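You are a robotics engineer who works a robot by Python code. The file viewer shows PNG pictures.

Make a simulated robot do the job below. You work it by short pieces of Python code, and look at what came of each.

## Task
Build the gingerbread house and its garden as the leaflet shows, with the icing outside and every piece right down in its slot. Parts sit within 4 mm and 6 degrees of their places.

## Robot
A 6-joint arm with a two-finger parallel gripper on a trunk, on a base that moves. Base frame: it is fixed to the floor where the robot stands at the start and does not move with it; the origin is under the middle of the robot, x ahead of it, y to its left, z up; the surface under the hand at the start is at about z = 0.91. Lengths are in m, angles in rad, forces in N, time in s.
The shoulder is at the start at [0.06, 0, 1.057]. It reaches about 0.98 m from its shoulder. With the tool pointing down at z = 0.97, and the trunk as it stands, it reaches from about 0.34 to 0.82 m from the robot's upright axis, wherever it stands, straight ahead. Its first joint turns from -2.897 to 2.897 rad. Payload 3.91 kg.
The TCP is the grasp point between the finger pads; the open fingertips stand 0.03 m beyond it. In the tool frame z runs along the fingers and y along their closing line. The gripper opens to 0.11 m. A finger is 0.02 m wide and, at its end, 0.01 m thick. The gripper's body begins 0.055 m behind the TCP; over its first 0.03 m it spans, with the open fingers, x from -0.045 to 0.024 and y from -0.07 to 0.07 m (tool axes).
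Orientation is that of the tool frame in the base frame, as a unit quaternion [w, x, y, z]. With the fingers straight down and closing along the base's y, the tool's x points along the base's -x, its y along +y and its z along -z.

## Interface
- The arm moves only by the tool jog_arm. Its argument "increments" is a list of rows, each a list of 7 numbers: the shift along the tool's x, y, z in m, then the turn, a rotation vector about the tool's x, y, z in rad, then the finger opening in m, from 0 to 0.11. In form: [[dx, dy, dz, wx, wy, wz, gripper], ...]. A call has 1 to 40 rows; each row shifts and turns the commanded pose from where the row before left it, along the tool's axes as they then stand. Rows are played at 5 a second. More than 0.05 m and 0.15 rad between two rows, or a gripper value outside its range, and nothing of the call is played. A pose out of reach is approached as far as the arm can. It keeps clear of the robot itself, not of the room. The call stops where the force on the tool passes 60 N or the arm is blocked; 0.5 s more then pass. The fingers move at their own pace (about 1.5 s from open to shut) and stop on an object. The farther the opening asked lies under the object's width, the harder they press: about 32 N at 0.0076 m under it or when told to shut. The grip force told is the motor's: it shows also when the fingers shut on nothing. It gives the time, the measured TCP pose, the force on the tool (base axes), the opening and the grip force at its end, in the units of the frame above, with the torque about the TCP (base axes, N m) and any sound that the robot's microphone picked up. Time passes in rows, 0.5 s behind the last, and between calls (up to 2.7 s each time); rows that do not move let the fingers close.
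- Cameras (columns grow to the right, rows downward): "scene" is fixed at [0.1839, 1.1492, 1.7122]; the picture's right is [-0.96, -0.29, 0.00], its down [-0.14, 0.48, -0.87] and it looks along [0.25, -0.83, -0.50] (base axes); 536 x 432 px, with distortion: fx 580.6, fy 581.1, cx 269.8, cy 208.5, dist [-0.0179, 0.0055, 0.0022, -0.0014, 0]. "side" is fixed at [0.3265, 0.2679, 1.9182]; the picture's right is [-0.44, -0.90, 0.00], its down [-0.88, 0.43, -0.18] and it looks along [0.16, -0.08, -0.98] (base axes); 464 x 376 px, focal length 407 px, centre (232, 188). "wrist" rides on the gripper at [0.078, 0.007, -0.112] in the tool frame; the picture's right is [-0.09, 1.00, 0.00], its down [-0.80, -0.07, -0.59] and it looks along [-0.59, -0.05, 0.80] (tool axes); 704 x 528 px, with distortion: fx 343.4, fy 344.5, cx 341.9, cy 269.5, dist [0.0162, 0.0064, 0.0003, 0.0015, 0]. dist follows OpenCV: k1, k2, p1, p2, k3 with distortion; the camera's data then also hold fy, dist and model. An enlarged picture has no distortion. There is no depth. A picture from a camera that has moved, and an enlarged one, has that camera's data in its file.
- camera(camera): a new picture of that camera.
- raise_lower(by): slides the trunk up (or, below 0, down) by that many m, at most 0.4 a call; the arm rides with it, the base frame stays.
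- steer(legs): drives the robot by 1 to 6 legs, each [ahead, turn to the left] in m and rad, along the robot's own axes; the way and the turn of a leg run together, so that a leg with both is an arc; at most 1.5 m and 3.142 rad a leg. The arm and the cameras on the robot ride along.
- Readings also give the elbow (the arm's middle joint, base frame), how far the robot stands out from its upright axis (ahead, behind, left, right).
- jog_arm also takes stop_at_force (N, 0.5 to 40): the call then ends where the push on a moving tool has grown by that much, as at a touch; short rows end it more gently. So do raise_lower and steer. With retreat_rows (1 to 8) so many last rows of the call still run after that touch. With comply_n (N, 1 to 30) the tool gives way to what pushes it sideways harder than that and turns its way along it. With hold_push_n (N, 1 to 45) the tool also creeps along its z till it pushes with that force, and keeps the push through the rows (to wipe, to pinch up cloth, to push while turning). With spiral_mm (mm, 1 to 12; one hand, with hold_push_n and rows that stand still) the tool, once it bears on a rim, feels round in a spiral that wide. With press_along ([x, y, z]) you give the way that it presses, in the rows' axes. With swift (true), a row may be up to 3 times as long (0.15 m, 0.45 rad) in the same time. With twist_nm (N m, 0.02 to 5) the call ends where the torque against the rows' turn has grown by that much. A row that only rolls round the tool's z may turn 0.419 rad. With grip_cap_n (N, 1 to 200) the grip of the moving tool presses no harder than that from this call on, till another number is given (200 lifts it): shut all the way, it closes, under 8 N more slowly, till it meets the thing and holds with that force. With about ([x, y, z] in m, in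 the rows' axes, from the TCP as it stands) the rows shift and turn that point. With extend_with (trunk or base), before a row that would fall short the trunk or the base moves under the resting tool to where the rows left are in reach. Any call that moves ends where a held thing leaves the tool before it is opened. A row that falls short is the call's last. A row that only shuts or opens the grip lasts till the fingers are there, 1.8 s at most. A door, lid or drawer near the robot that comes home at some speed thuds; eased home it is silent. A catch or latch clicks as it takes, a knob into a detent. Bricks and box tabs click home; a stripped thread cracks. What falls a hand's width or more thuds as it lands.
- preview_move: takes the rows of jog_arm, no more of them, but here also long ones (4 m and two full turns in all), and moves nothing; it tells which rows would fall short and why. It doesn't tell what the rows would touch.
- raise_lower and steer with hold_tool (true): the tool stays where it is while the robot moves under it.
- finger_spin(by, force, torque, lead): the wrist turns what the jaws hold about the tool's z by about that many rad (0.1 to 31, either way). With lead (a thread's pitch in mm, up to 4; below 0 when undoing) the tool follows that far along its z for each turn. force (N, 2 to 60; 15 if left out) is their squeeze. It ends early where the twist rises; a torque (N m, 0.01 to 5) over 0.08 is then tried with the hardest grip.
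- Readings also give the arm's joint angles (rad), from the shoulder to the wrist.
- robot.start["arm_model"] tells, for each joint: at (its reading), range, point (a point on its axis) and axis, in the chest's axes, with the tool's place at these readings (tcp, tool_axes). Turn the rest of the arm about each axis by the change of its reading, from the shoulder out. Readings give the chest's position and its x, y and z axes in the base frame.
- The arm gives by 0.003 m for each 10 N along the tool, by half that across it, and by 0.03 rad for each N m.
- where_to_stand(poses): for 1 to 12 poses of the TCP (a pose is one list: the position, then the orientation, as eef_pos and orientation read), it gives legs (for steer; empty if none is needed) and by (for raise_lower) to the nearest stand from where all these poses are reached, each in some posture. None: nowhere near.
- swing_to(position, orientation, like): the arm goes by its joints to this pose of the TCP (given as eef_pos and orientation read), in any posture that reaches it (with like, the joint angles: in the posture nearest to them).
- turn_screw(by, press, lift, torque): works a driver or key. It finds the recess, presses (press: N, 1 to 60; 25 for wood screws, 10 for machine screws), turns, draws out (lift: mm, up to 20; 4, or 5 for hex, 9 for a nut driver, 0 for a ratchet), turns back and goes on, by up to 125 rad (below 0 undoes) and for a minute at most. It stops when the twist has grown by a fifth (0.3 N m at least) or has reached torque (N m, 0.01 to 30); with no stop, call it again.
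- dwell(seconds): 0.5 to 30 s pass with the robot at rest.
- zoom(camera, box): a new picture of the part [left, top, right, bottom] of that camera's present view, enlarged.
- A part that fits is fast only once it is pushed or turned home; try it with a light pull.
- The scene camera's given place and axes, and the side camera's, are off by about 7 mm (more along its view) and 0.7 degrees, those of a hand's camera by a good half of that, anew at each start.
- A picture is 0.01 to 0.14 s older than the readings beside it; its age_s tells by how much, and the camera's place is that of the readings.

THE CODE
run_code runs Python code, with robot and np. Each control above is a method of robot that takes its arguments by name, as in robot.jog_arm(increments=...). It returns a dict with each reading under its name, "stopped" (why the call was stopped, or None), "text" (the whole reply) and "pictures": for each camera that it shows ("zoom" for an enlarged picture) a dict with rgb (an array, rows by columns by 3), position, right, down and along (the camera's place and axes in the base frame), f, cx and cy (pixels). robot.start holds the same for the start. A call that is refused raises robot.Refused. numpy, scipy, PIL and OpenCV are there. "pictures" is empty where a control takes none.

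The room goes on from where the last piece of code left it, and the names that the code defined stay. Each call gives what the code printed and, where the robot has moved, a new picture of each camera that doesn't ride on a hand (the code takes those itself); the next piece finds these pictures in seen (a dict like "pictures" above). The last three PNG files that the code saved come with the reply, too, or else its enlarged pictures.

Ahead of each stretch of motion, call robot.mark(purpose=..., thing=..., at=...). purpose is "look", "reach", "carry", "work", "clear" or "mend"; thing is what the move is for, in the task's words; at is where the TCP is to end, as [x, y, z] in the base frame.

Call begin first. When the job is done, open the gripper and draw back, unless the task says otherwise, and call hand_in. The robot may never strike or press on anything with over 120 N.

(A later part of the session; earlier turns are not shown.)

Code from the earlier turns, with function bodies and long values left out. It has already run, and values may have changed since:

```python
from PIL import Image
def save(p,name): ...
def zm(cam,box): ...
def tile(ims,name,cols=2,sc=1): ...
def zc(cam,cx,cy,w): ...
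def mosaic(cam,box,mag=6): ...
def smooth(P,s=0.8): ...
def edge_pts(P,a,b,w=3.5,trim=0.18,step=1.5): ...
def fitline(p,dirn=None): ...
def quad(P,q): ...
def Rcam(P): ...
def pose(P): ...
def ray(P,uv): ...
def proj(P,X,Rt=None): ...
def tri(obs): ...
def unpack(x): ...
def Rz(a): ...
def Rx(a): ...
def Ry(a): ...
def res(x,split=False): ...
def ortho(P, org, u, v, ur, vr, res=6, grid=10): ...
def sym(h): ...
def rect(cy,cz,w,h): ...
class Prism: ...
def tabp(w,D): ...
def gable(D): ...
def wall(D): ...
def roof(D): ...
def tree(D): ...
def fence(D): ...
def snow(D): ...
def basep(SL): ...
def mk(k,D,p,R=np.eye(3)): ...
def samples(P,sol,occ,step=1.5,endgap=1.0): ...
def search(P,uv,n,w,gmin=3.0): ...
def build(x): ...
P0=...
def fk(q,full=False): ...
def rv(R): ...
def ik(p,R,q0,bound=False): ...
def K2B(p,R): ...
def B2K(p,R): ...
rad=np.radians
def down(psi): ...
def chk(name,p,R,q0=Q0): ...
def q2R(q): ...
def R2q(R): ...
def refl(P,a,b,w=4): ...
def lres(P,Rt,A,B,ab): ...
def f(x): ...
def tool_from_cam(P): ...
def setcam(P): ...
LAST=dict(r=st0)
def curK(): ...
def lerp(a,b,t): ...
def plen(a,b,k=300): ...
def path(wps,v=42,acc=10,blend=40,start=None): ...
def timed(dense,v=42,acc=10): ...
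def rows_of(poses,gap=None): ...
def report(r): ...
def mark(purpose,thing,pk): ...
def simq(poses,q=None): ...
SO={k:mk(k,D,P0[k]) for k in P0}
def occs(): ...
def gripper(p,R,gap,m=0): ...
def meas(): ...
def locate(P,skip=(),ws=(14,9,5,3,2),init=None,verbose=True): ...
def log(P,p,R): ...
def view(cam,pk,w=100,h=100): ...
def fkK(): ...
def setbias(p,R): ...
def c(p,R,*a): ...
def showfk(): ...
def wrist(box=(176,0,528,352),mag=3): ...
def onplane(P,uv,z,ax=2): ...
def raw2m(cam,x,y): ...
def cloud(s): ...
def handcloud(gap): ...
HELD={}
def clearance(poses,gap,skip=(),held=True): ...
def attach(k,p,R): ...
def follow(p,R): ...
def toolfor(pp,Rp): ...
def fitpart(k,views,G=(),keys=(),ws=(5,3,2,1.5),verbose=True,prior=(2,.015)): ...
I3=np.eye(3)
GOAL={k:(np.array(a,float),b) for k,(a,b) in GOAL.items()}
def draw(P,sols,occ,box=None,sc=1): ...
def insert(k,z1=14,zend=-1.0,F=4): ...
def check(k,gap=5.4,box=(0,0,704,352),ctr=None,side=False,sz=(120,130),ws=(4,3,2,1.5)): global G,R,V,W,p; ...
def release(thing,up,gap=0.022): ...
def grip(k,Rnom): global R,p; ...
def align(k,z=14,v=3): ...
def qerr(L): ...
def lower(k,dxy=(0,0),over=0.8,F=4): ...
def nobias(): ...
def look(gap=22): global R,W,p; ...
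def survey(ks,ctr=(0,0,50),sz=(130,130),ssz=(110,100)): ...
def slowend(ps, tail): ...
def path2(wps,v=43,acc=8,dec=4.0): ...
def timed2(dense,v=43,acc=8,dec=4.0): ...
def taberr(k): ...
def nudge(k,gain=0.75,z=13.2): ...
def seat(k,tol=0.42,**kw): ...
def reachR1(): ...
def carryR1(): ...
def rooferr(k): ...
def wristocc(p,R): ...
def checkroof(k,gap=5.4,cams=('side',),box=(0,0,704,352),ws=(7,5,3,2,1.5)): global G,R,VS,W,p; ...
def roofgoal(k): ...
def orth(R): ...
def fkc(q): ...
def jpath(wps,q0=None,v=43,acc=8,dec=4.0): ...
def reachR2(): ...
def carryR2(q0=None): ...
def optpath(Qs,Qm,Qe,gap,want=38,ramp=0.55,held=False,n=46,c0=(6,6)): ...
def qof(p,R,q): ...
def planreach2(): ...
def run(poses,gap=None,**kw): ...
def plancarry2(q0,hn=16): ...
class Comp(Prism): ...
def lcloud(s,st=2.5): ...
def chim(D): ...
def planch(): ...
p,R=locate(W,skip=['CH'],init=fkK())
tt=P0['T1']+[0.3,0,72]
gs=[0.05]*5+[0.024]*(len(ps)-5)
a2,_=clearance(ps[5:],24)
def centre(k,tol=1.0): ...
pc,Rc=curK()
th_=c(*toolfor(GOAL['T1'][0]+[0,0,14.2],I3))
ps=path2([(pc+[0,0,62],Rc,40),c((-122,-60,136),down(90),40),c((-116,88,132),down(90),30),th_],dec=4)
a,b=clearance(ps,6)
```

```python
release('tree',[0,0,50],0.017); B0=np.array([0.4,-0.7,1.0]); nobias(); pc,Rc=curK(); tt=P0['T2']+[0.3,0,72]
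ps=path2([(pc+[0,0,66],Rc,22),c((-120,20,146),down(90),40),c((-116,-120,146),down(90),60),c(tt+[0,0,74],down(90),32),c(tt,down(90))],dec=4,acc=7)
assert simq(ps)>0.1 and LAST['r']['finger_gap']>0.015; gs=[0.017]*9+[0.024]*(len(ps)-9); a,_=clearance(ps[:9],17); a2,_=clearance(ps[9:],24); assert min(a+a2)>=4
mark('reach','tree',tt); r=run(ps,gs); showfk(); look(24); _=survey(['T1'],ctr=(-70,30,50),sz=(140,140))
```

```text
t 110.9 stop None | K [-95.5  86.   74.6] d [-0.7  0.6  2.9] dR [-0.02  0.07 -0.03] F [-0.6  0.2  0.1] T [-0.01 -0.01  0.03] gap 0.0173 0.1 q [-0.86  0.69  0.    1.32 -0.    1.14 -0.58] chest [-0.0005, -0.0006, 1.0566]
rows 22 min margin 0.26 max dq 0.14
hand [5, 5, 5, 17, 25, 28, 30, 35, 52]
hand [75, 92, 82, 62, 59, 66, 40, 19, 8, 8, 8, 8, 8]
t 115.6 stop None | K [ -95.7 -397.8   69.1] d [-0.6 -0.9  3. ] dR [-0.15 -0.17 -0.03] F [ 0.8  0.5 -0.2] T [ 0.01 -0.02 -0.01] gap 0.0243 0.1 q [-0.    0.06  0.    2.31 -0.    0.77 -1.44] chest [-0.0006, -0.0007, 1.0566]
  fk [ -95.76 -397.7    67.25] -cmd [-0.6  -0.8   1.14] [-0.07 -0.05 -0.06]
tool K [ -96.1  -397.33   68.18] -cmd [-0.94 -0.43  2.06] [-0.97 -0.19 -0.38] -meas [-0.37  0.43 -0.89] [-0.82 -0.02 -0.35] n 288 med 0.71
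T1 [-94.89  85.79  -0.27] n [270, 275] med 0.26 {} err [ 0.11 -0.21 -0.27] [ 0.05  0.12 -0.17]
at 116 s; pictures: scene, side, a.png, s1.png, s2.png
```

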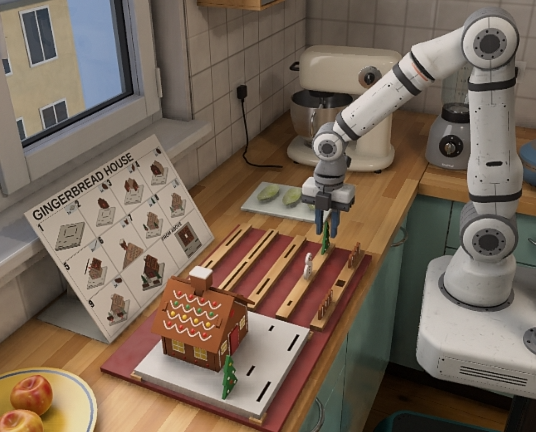

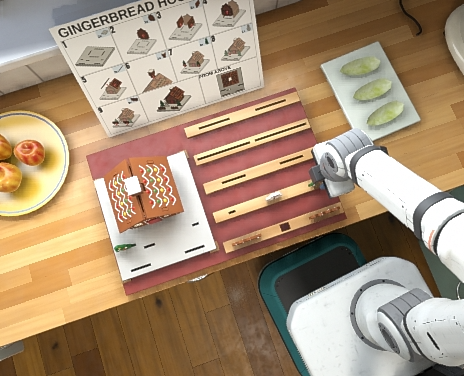

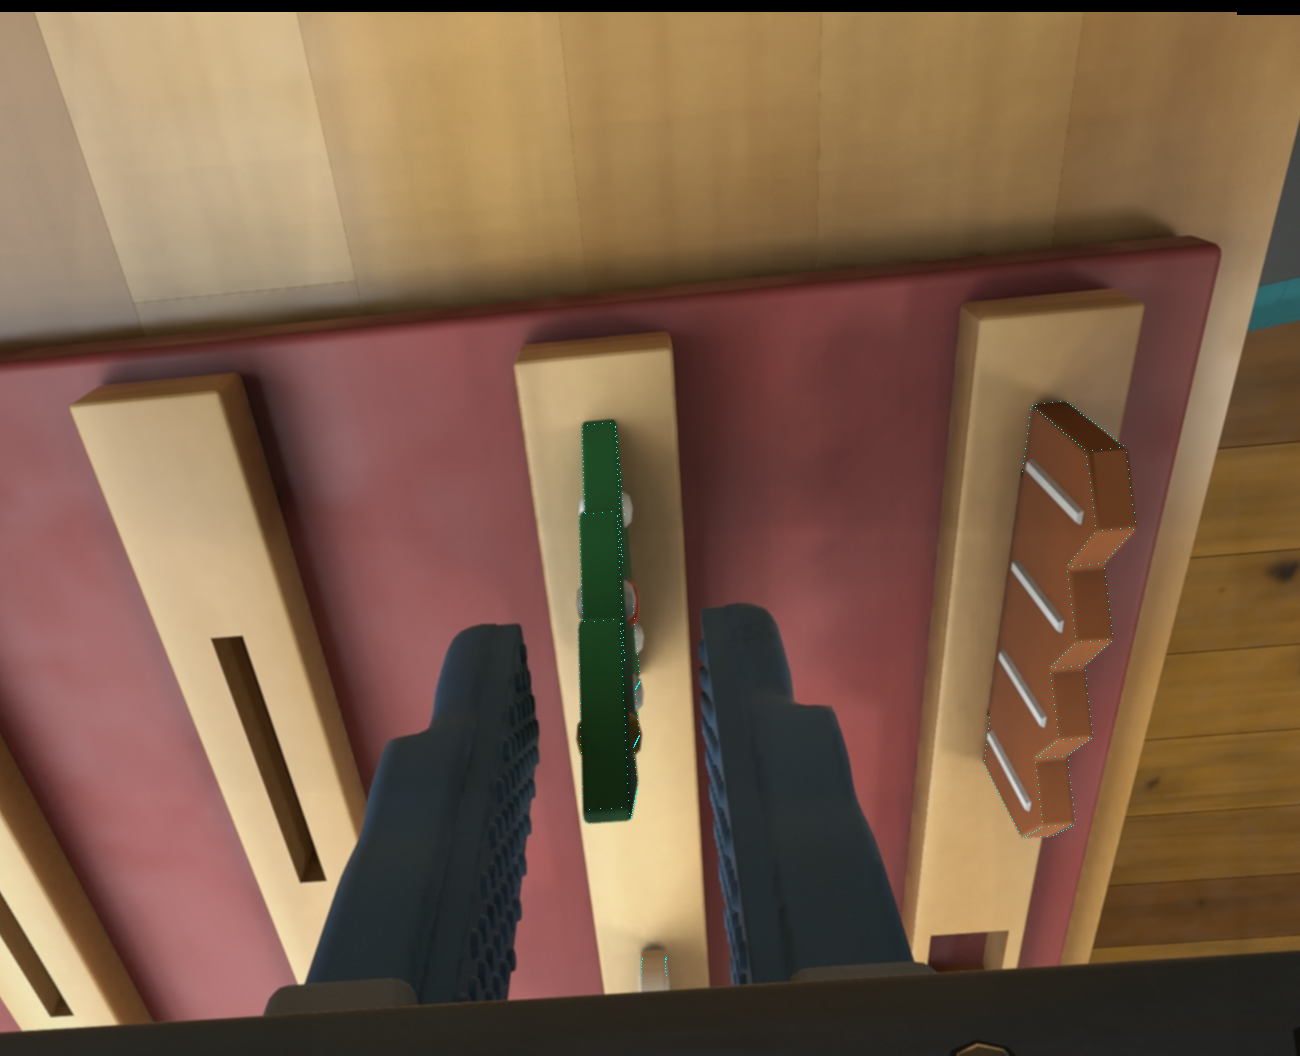

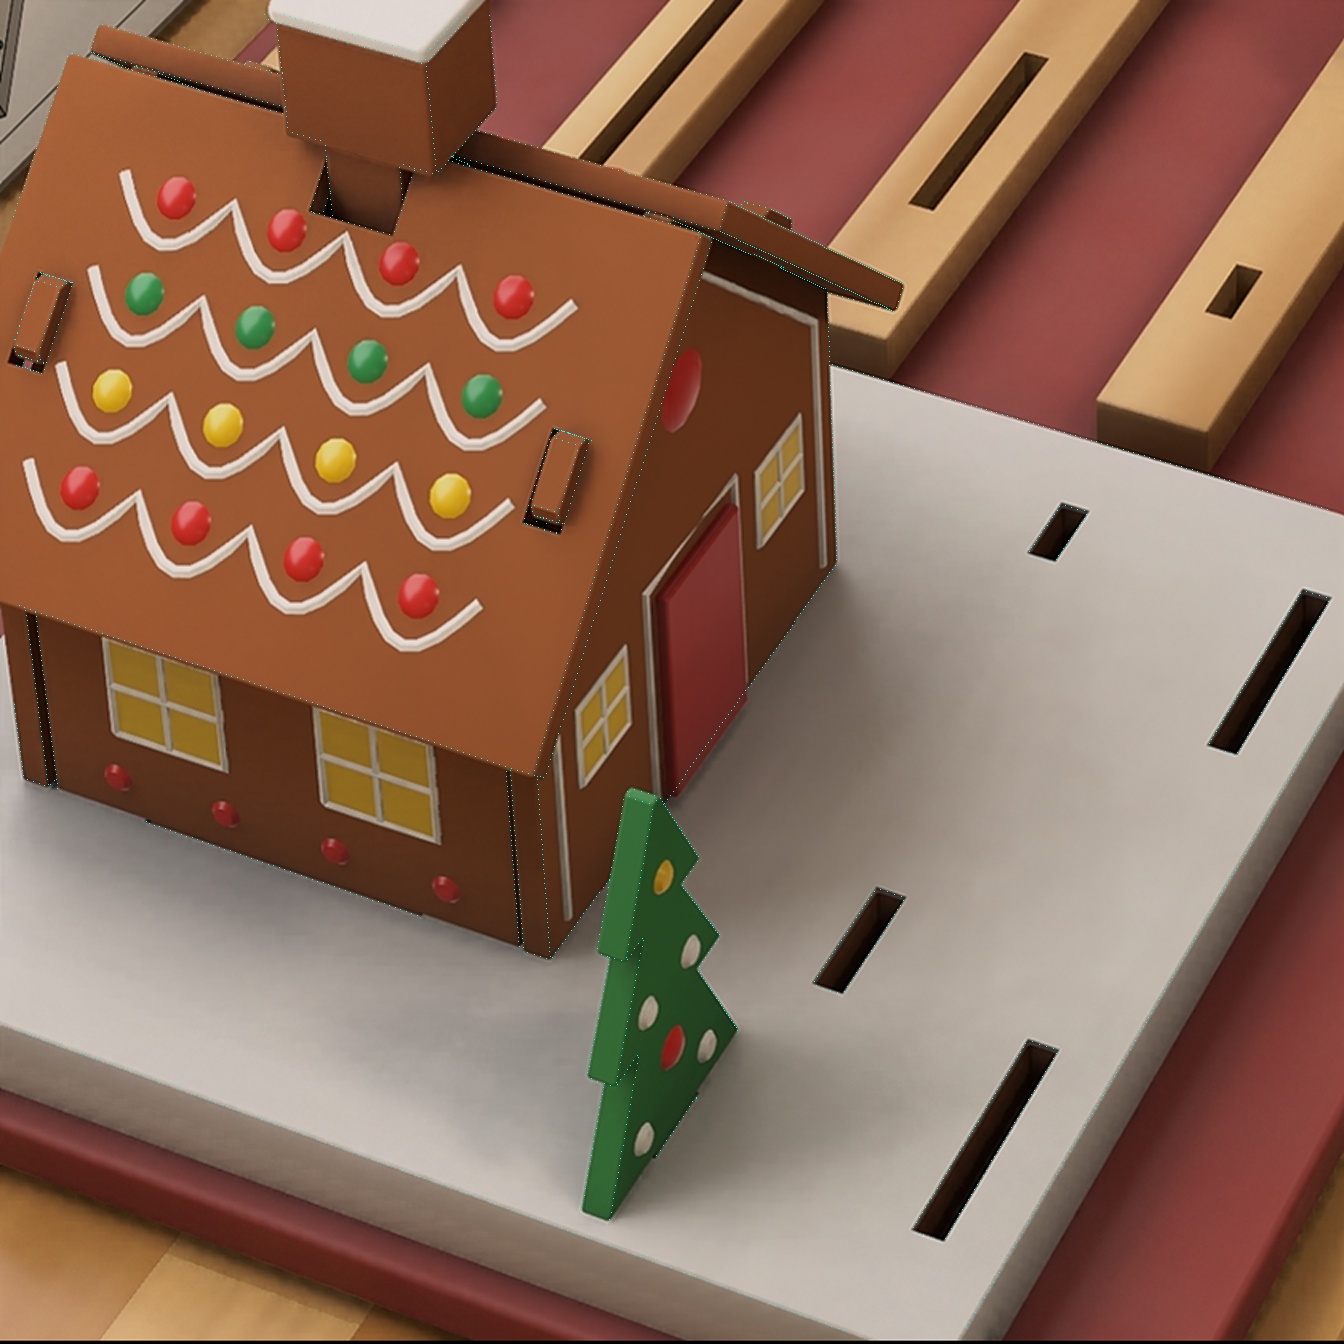

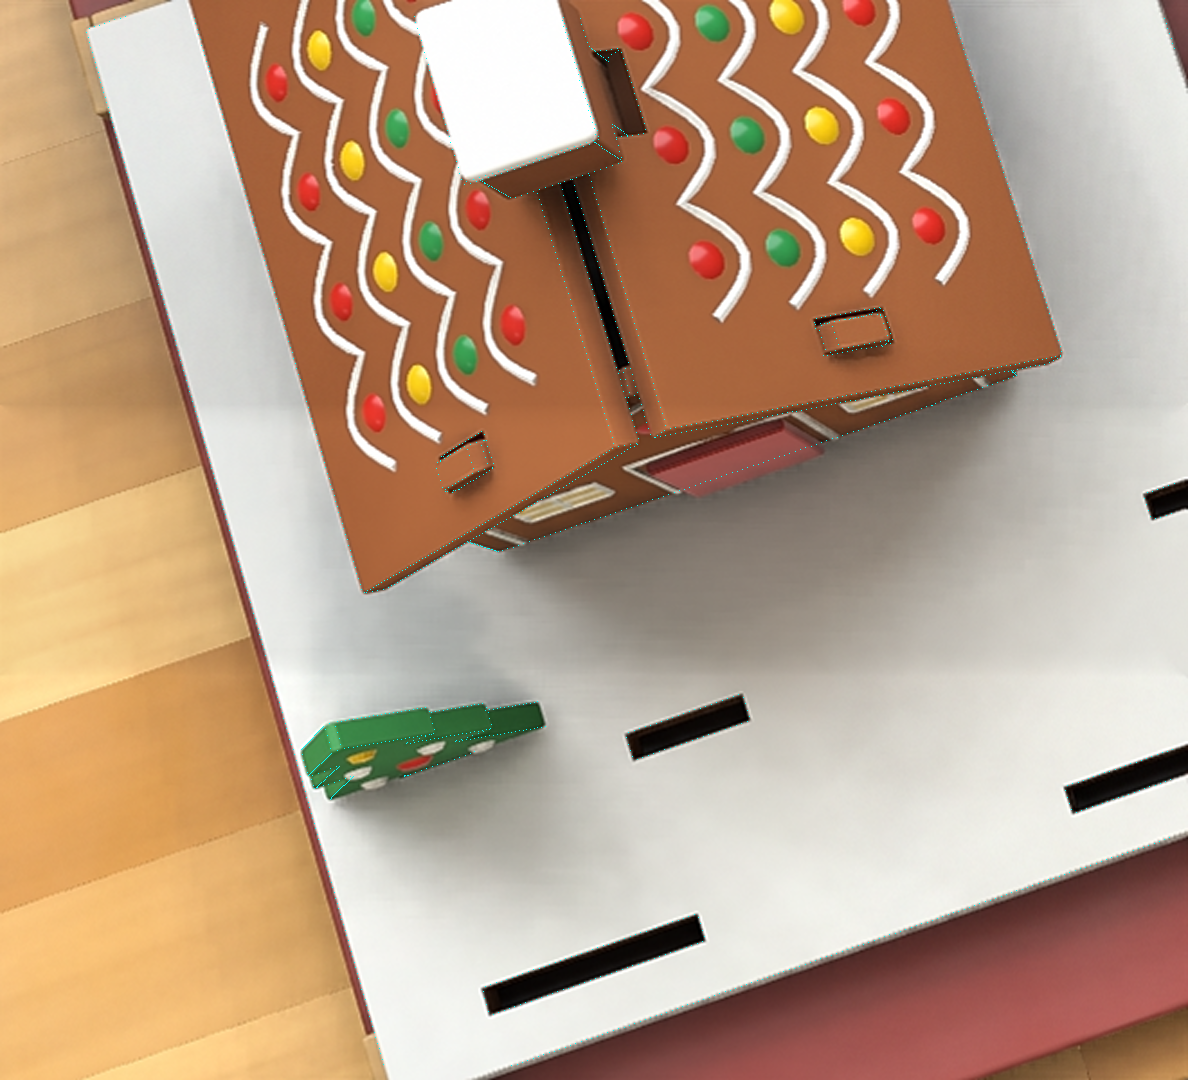

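```python
def grip2(k,Rnom):
    global p,R
    e=(R.T@(SO[k].p+[0,0,25]-p))[1]-0.2; pf,Rf=fkK(); pc,Rc=curK(); print('  off plane %.2f'%e)
    if abs(e)>0.7: t=(pc+0.75*e*Rc[:,1],Rc); r=run([t,t],[0.016,0.0])
    else: r=run([(pc,Rc)],0.0)
    attach(k,(p+pf)/2,Rf); HELD['R']=Rnom.T; HELD['p'][1]=0.15; print('  in hand',HELD['p'].round(2)); assert 0.004<r['finger_gap']<0.0065
grip2('T2',down(90)); nobias(); pc,Rc=curK(); th_=c(*toolfor(GOAL['T2'][0]+[0,0,14.2],I3))
ps=path2([(pc+[0,0,98],Rc,58),(th_[0]+[-3,-8,76],th_[1],55),th_],dec=4)
assert simq(ps)>0.1; a,b=clearance(ps,6); assert min(a)>=10 and min(b[3:-5])>=15
mark('carry','tree',toolfor(GOAL['T2'][0],I3)[0]); r=run(ps); showfk(); _=check('T2',sz=(90,100))
```

```text
off plane -1.08
t 116.6 stop None | K [ -95.9 -397.5   69. ] d [-1.5 -0.6  2.9] dR [-0.08 -0.09 -0.03] F [-0.6  0.4  1. ] T [0.03 0.09 0.  ] gap 0.0054 31.7 q [-0.    0.07  0.    2.3  -0.    0.77 -1.44] chest [-0.0006, -0.0007, 1.0566]
  in hand [-0.01  0.15 72.6 ]
rows 17 min margin 0.27 max dq 0.11
hand [46, 57, 74, 92, 99, 89, 80, 83, 99, 99, 77, 45, 26, 17, 15, 14, 14]
part [0, 3, 22, 49, 67, 44, 26, 33, 57, 77, 44, 27, 26, 16, 7, 3, 2]
t 120.4 stop None | K [-95.8 -84.7  87.6] d [-0.5  0.6  1.8] dR [-0.15 -0.17 -0.03] F [-0.6  0.3 -0.7] T [-0.01 -0.03  0.01] gap 0.0053 31.9 q [-0.67  0.36  0.    1.83 -0.    0.95 -0.77] chest [-0.0005, -0.0006, 1.0566]
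  fk [-94.6  -85.55  86.52] -cmd [ 0.65 -0.24  0.72] [-0.03 -0.09 -0.08]
tool K [-94.93 -86.13  86.69] -cmd [ 0.32 -0.82  0.89] [-0.19 -0.12 -0.13] -meas [ 0.85 -1.44 -0.88] [-0.03  0.05 -0.1 ] n 688 med 0.15
T2 [-94.88 -85.75  13.03] n [191, 141] med 0.21 {} err [ 0.12  0.25 13.03] [0.13 0.05 0.22]
  in hand [-0.62  0.11 73.66]
at 120 s; pictures: scene, side, a.png, b.png
```

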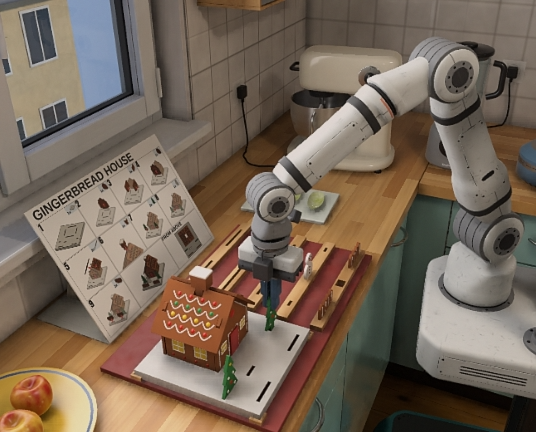

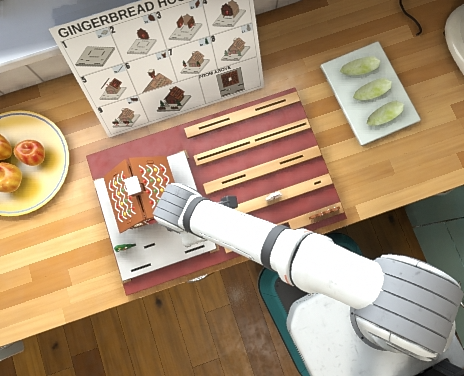

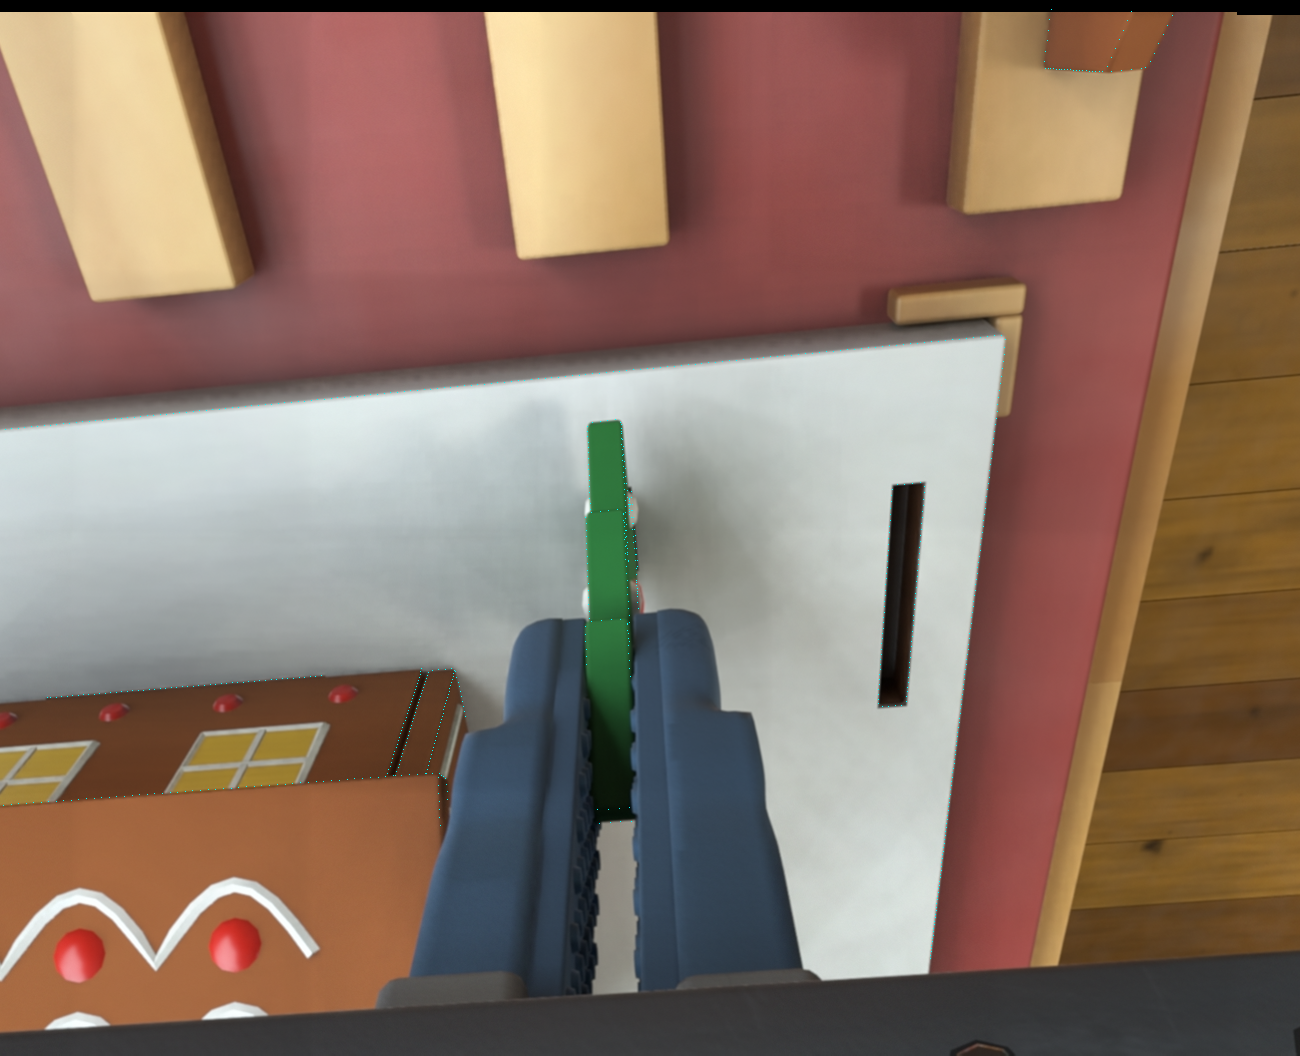

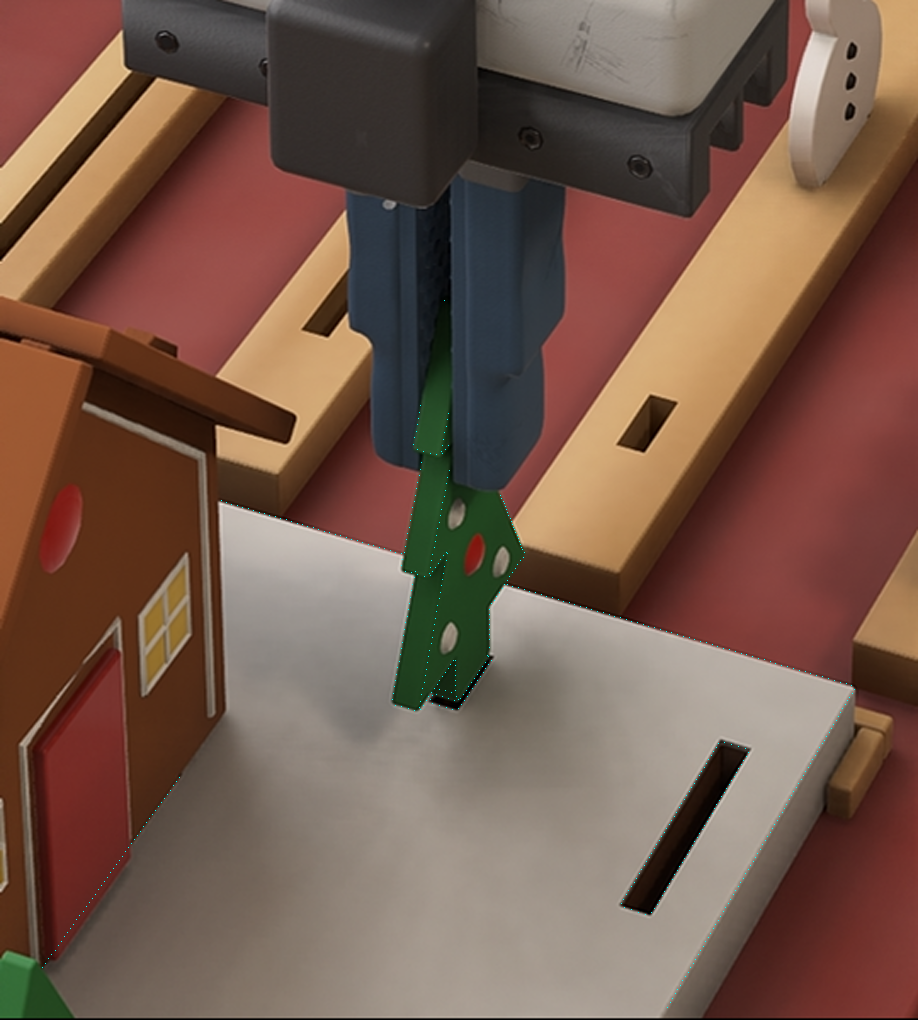

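```python
r=lower('T2',over=-0.2); _=check('T2',sz=(90,100))
assert SO['T2'].p[2]<1.4
release('tree',[0,0,50],0.017); nobias(); pc,Rc=curK()
Rgs=Rx(rad(-22))@down(90); ts=P0['SN']+[0.2,0,45.5]+(10-30)*Rgs[:,2]
ps=path2([(pc+[0,0,64],Rc,20),c(ts-62*Rgs[:,2],Rgs,30),c(ts,Rgs)],dec=4,acc=7)
assert simq(ps)>0.1 and LAST['r']['finger_gap']>0.015; gs=[0.017]*5+[0.024]*(len(ps)-5); a,_=clearance(ps[:5],17); a2,_=clearance(ps[5:],24); assert min(a+a2)>=4
mark('reach','snowman',ts); r=run(ps,gs); showfk(); look(24)
V=view('scene',(-95,-160,50),130,130); G=gripper(p,R,24); Image.fromarray(draw(V,G+[SO['SN'],SO['T2']],G+occs(),None,1.7)).save('b.png')
```

```text
t 122.2 stop None | K [-94.3 -85.   75.2] d [0.9 0.3 2.2] dR [-0.08 -0.09 -0.03] F [0.7 0.4 0.8] T [-0.02  0.07  0.  ] gap 0.0053 31.9 q [-0.67  0.38  0.    1.85 -0.    0.92 -0.77] chest [-0.0005, -0.0006, 1.0566]
  fk [-94.72 -85.67  73.56] -cmd [ 0.53 -0.36  0.6 ] [-0.12 -0.01  0.04]
tool K [-94.47 -86.29  74.37] -cmd [ 0.78 -0.98  1.41] [-0.25  0.04 -0.1 ] -meas [-0.14 -1.28 -0.8 ] [-0.17  0.13 -0.07] n 657 med 0.16
T2 [-94.83 -85.95   0.59] n [157, 128] med 0.34 {} err [0.17 0.05 0.59] [0.12 0.37 0.47]
  in hand [-0.66  0.3  73.78]
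t 122.7 stop None | K [-94.2 -84.9  74.9] d [1.  0.4 1.9] dR [-0.08 -0.09 -0.03] F [-0.5  0.6  0.1] T [ 0.02  0.02 -0.01] gap 0.0173 0.2 q [-0.67  0.38  0.    1.85 -0.    0.92 -0.77] chest [-0.0005, -0.0006, 1.0566]
rows 14 min margin 0.45 max dq 0.08
hand [5, 5, 5, 17, 30]
hand [57, 82, 54, 29, 10, 8, 8, 8, 8]
t 125.7 stop None | K [ -95.8 -275.5   61.5] d [-0.7 -0.5  3.2] dR [ 0.12 -0.11 -0.06] F [ 0.5 -0.1 -0.5] T [ 0.    0.   -0.02] gap 0.0245 0.1 q [-0.49  0.26  0.    2.12 -0.37  1.02 -0.72] chest [-0.0004, -0.0006, 1.0566]
  fk [ -95.23 -275.97   59.63] -cmd [-0.13 -0.98  1.34] [ 0.12 -0.23 -0.05]
tool K [ -95.38 -276.45   60.13] -cmd [-0.29 -1.46  1.84] [-0.04 -0.12 -0.11] -meas [ 0.39 -0.99 -1.34] [-0.16 -0.01 -0.05] n 117 med 0.58
at 126 s; pictures: scene, side, a.png, b.png
```

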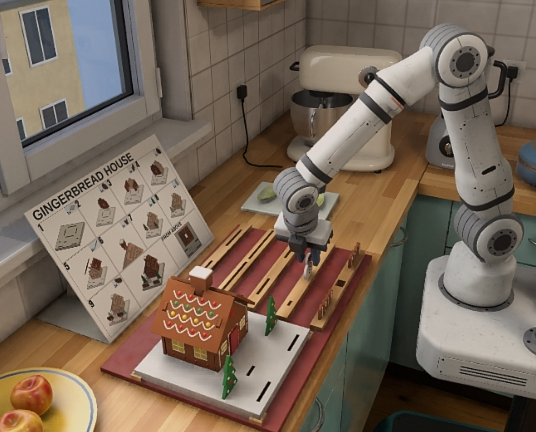

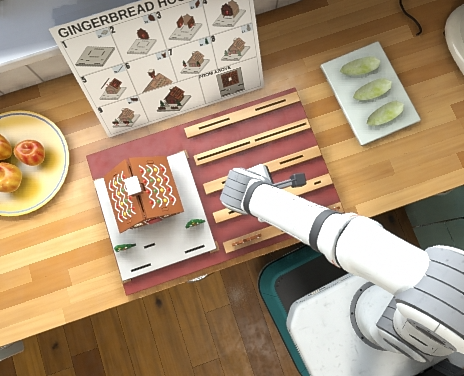

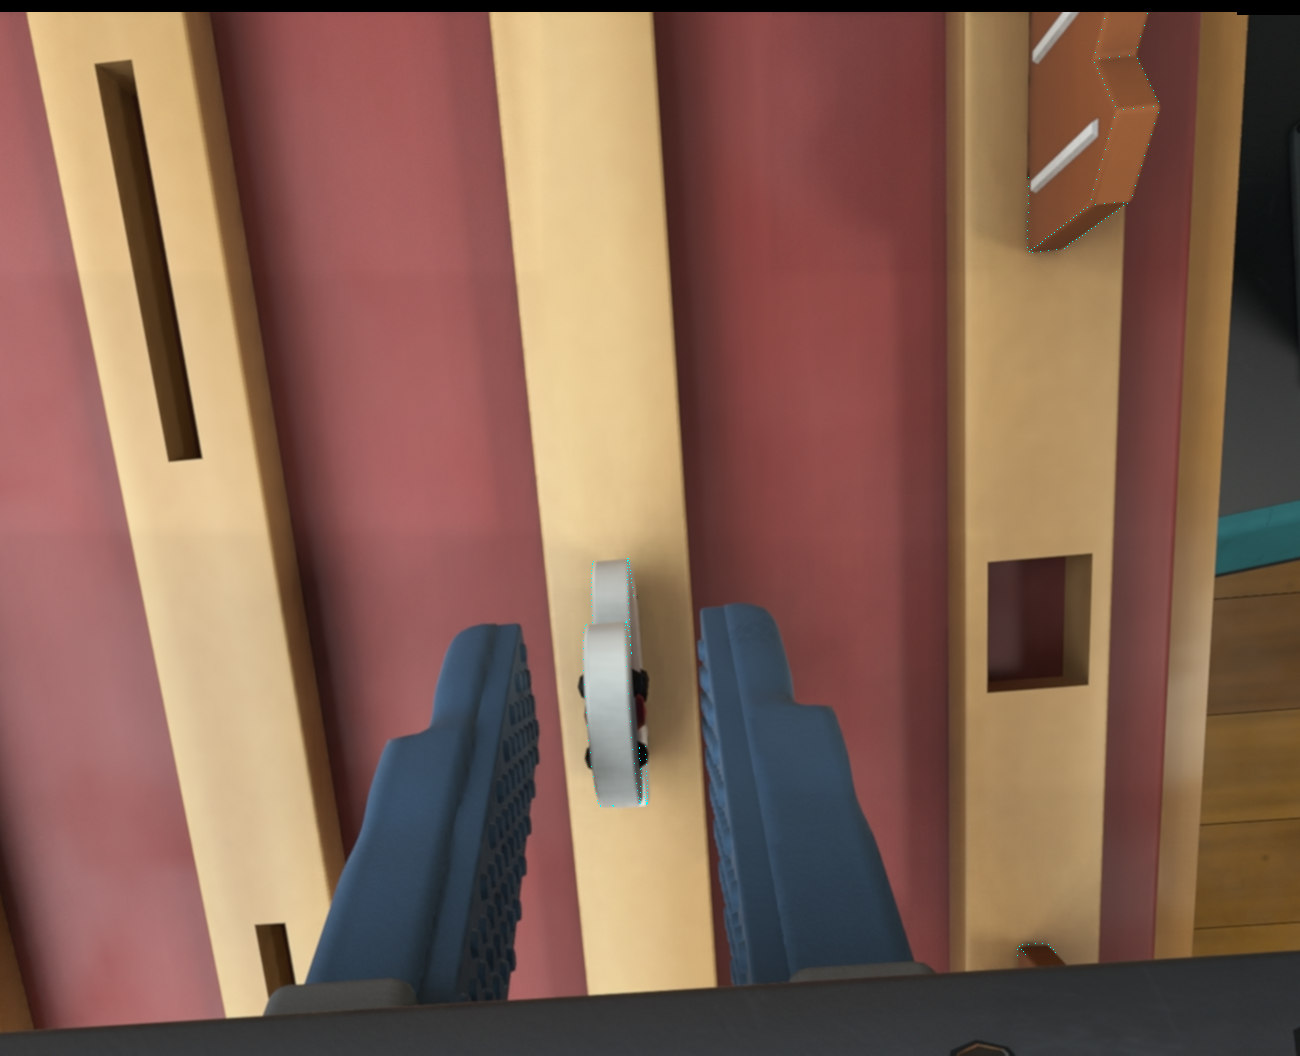

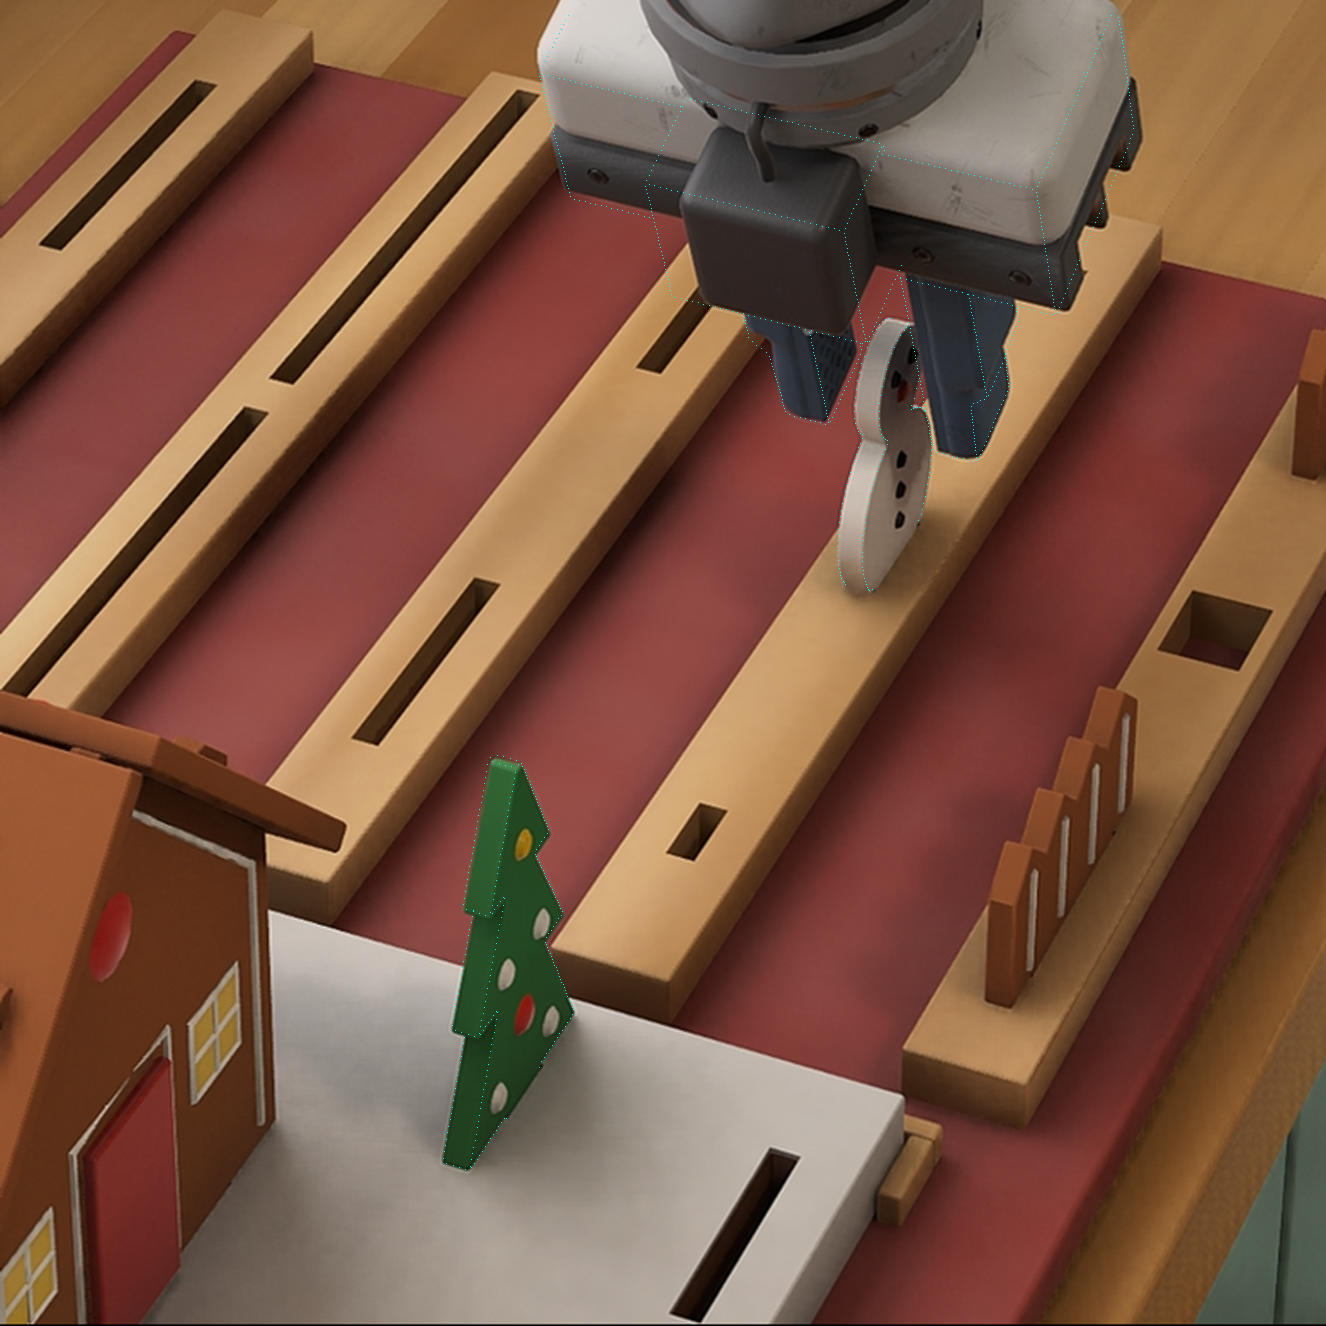

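```python
grip2('SN',Rgs); nobias(); pc,Rc=curK(); th_=c(*toolfor(GOAL['SN'][0]+[0,0,14.2],I3))
ps=path2([(pc+[0,0,75],Rc,50),c((-145,-130,138),Rgs,50),c((-138,-30,138),Rgs,35),(th_[0]+[-4,0,50],th_[1],30),th_],dec=4)
assert simq(ps)>0.1; a,b=clearance(ps,6); clearance([c(*toolfor(GOAL['SN'][0],I3))],18,skip=['SN'],held=False); assert min(a)>=12 and min(b[3:-5])>=15
mark('carry','snowman',toolfor(GOAL['SN'][0],I3)[0]); r=run(ps); showfk(); _=check('SN',sz=(90,100),side=True)
```

```text
off plane -0.61
t 126.7 stop None | K [ -95.7 -275.4   61.3] d [-0.6 -0.5  3. ] dR [ 0.12 -0.11 -0.06] F [-0.2 -0.6  0.2] T [-0.    0.01  0.02] gap 0.0053 31.2 q [-0.48  0.26  0.    2.12 -0.37  1.02 -0.72] chest [-0.0005, -0.0006, 1.0566]
  in hand [-17.62   0.15  62.58]
rows 17 min margin 0.45 max dq 0.15
hand [36, 47, 66, 91, 91, 83, 79, 56, 42, 49, 43, 31, 25, 24, 23, 23, 23]
part [0, 2, 21, 46, 62, 53, 44, 44, 41, 40, 56, 40, 22, 16, 7, 3, 2]
hand [16]
t 130.4 stop None | K [-110.8   38.8   81.9] d [-2.6 -1.   4.1] dR [ 0.12 -0.11 -0.06] F [ 0.4  0.2 -0.8] T [-0.01 -0.03  0.01] gap 0.0053 32.2 q [-0.91  0.74  0.    1.26 -0.2   1.48 -0.48] chest [-0.0005, -0.0006, 1.0566]
  fk [-110.     38.35   79.26] -cmd [-1.75 -1.46  1.44] [ 0.04 -0.2  -0.06]
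tool K [-109.76   38.22   79.71] -cmd [-1.51 -1.59  1.89] [-0.05 -0.29 -0.07] -meas [ 1.04 -0.58 -2.16] [-0.17 -0.17 -0.01] n 621 med 0.31
SN [-109.44   32.02   15.25] n [100, 27, 43] med 0.20 {} err [-1.44  0.02 15.25] [ 0.3  -0.16  0.52]
  in hand [-18.46  -0.01  62.08]
at 130 s; pictures: scene, side, a.png, b.png, c.png
```

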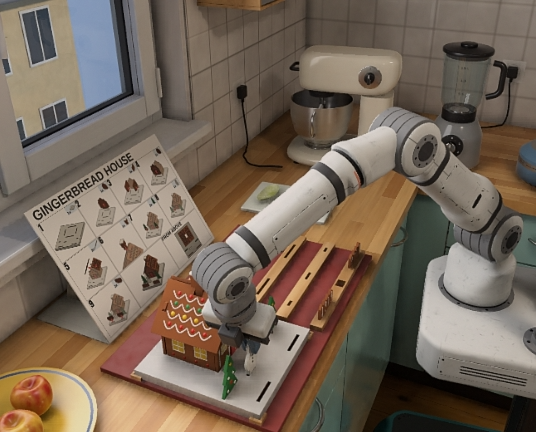

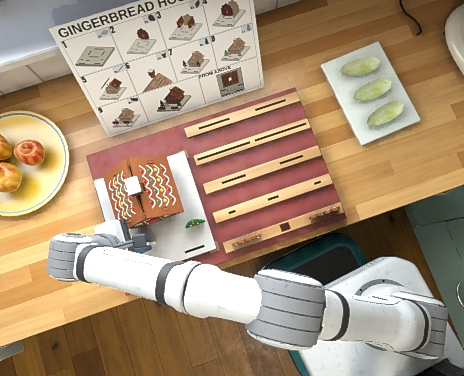

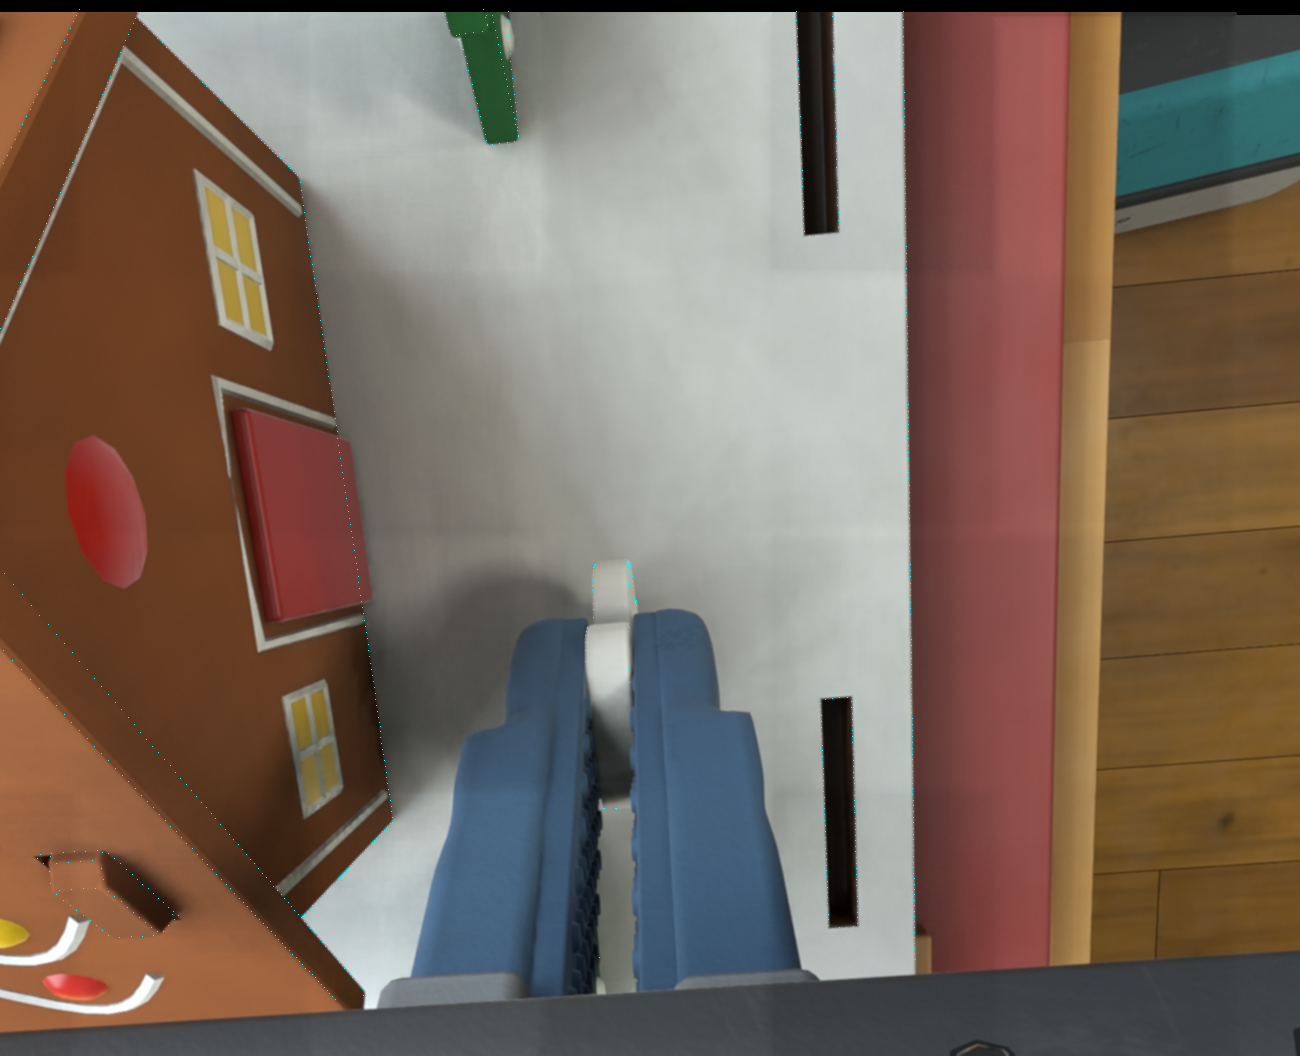

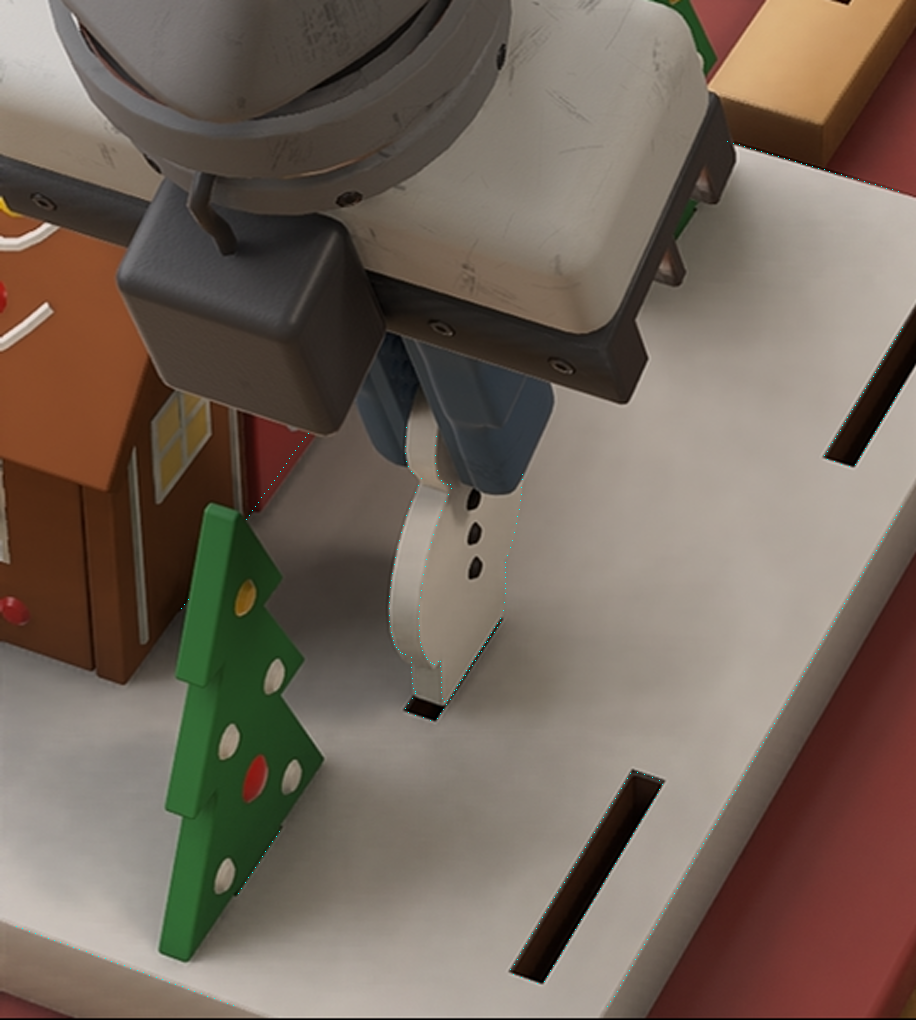

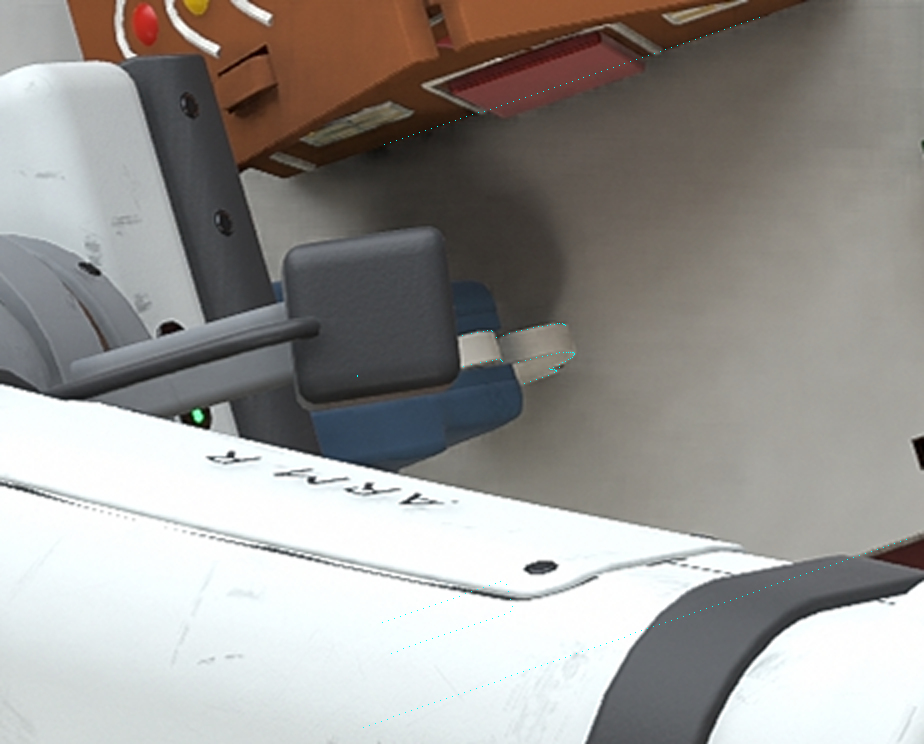

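```python
def seat2(k,Rnom,**kw):
    def fix(): HELD['R']=Rnom.T; follow(p,R)
    fix()
    for i in range(2):
        e,a,b,yaw=taberr(k); print('  tab',e.round(2),'across %.2f along %.2f'%(a,b))
        if a<0.65 and b<1.1: break
        pc,Rc=curK(); run([(pc+np.r_[-0.75*e[:2],min(13.6-SO[k].p[2],0)],Rc)],stop_at_force=4); check(k,**kw); fix()
    e,a,b,yaw=taberr(k)
    if a>0.8 or b>1.3: print('not lined up',e); return False
    lower(k,dxy=-0.6*e[:2],over=-0.2); check(k,**kw); return SO[k].p[2]<1.4
print(seat2('SN',Rgs,sz=(90,100),side=True))
```

```text
tab [-1.38  0.01  3.25] across 1.40 along 0.01
t 130.9 stop None | K [-108.4   39.    80. ] d [-1.2 -0.8  3.8] dR [ 0.11 -0.13 -0.14] F [-0.8  0.3  0.8] T [ 0.01  0.02 -0.01] gap 0.0052 31.8 q [-0.91  0.74  0.    1.25 -0.2   1.48 -0.48] chest [-0.0003, -0.0005, 1.0566]
tool K [-107.77   39.01   78.18] -cmd [-0.56 -0.79  2.01] [-0.08 -0.27 -0.09] -meas [ 0.64  0.01 -1.79] [-0.19 -0.14  0.06] n 592 med 0.36
SN [-107.59   32.89   13.64] n [102, 25, 43] med 0.18 {} err [ 0.41  0.89 13.64] [ 0.48 -0.01  0.63]
  in hand [-18.59   0.12  62.11]
  tab [0.47 0.87 1.64] across 0.48 along 0.87
t 132.3 stop stopped in row 5: the force on the tool changed by as much as was asked; the commanded pose now lies on the row's line, as far along as the tool got | K [-107.9   39.7   78.3] d [-0.4  0.4  3.2] dR [-0.04 -0.3  -0.11] F [0.1 0.6 2.3] T [ 0.    0.   -0.01] gap 0.0052 31.5 q [-0.9   0.74  0.    1.25 -0.2   1.48 -0.48] chest [-0.0005, -0.0006, 1.0565]
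  fk [-107.15   38.59   77.12] -cmd [ 0.34 -0.69  2.05] [ 0.19 -0.23 -0.14]
tool K [-107.33   38.4    77.35] -cmd [ 0.16 -0.88  2.27] [ 0.02 -0.33 -0.07] -meas [ 0.56 -1.28 -0.93] [ 0.07 -0.04  0.04] n 587 med 0.34
SN [-106.95   32.31   12.72] n [102, 26, 43] med 0.21 {} err [ 1.05  0.31 12.72] [ 0.52 -0.19  0.6 ]
  in hand [-18.54  -0.02  62.22]
False
at 132 s; pictures: scene, side, a.png, b.png, c.png
```

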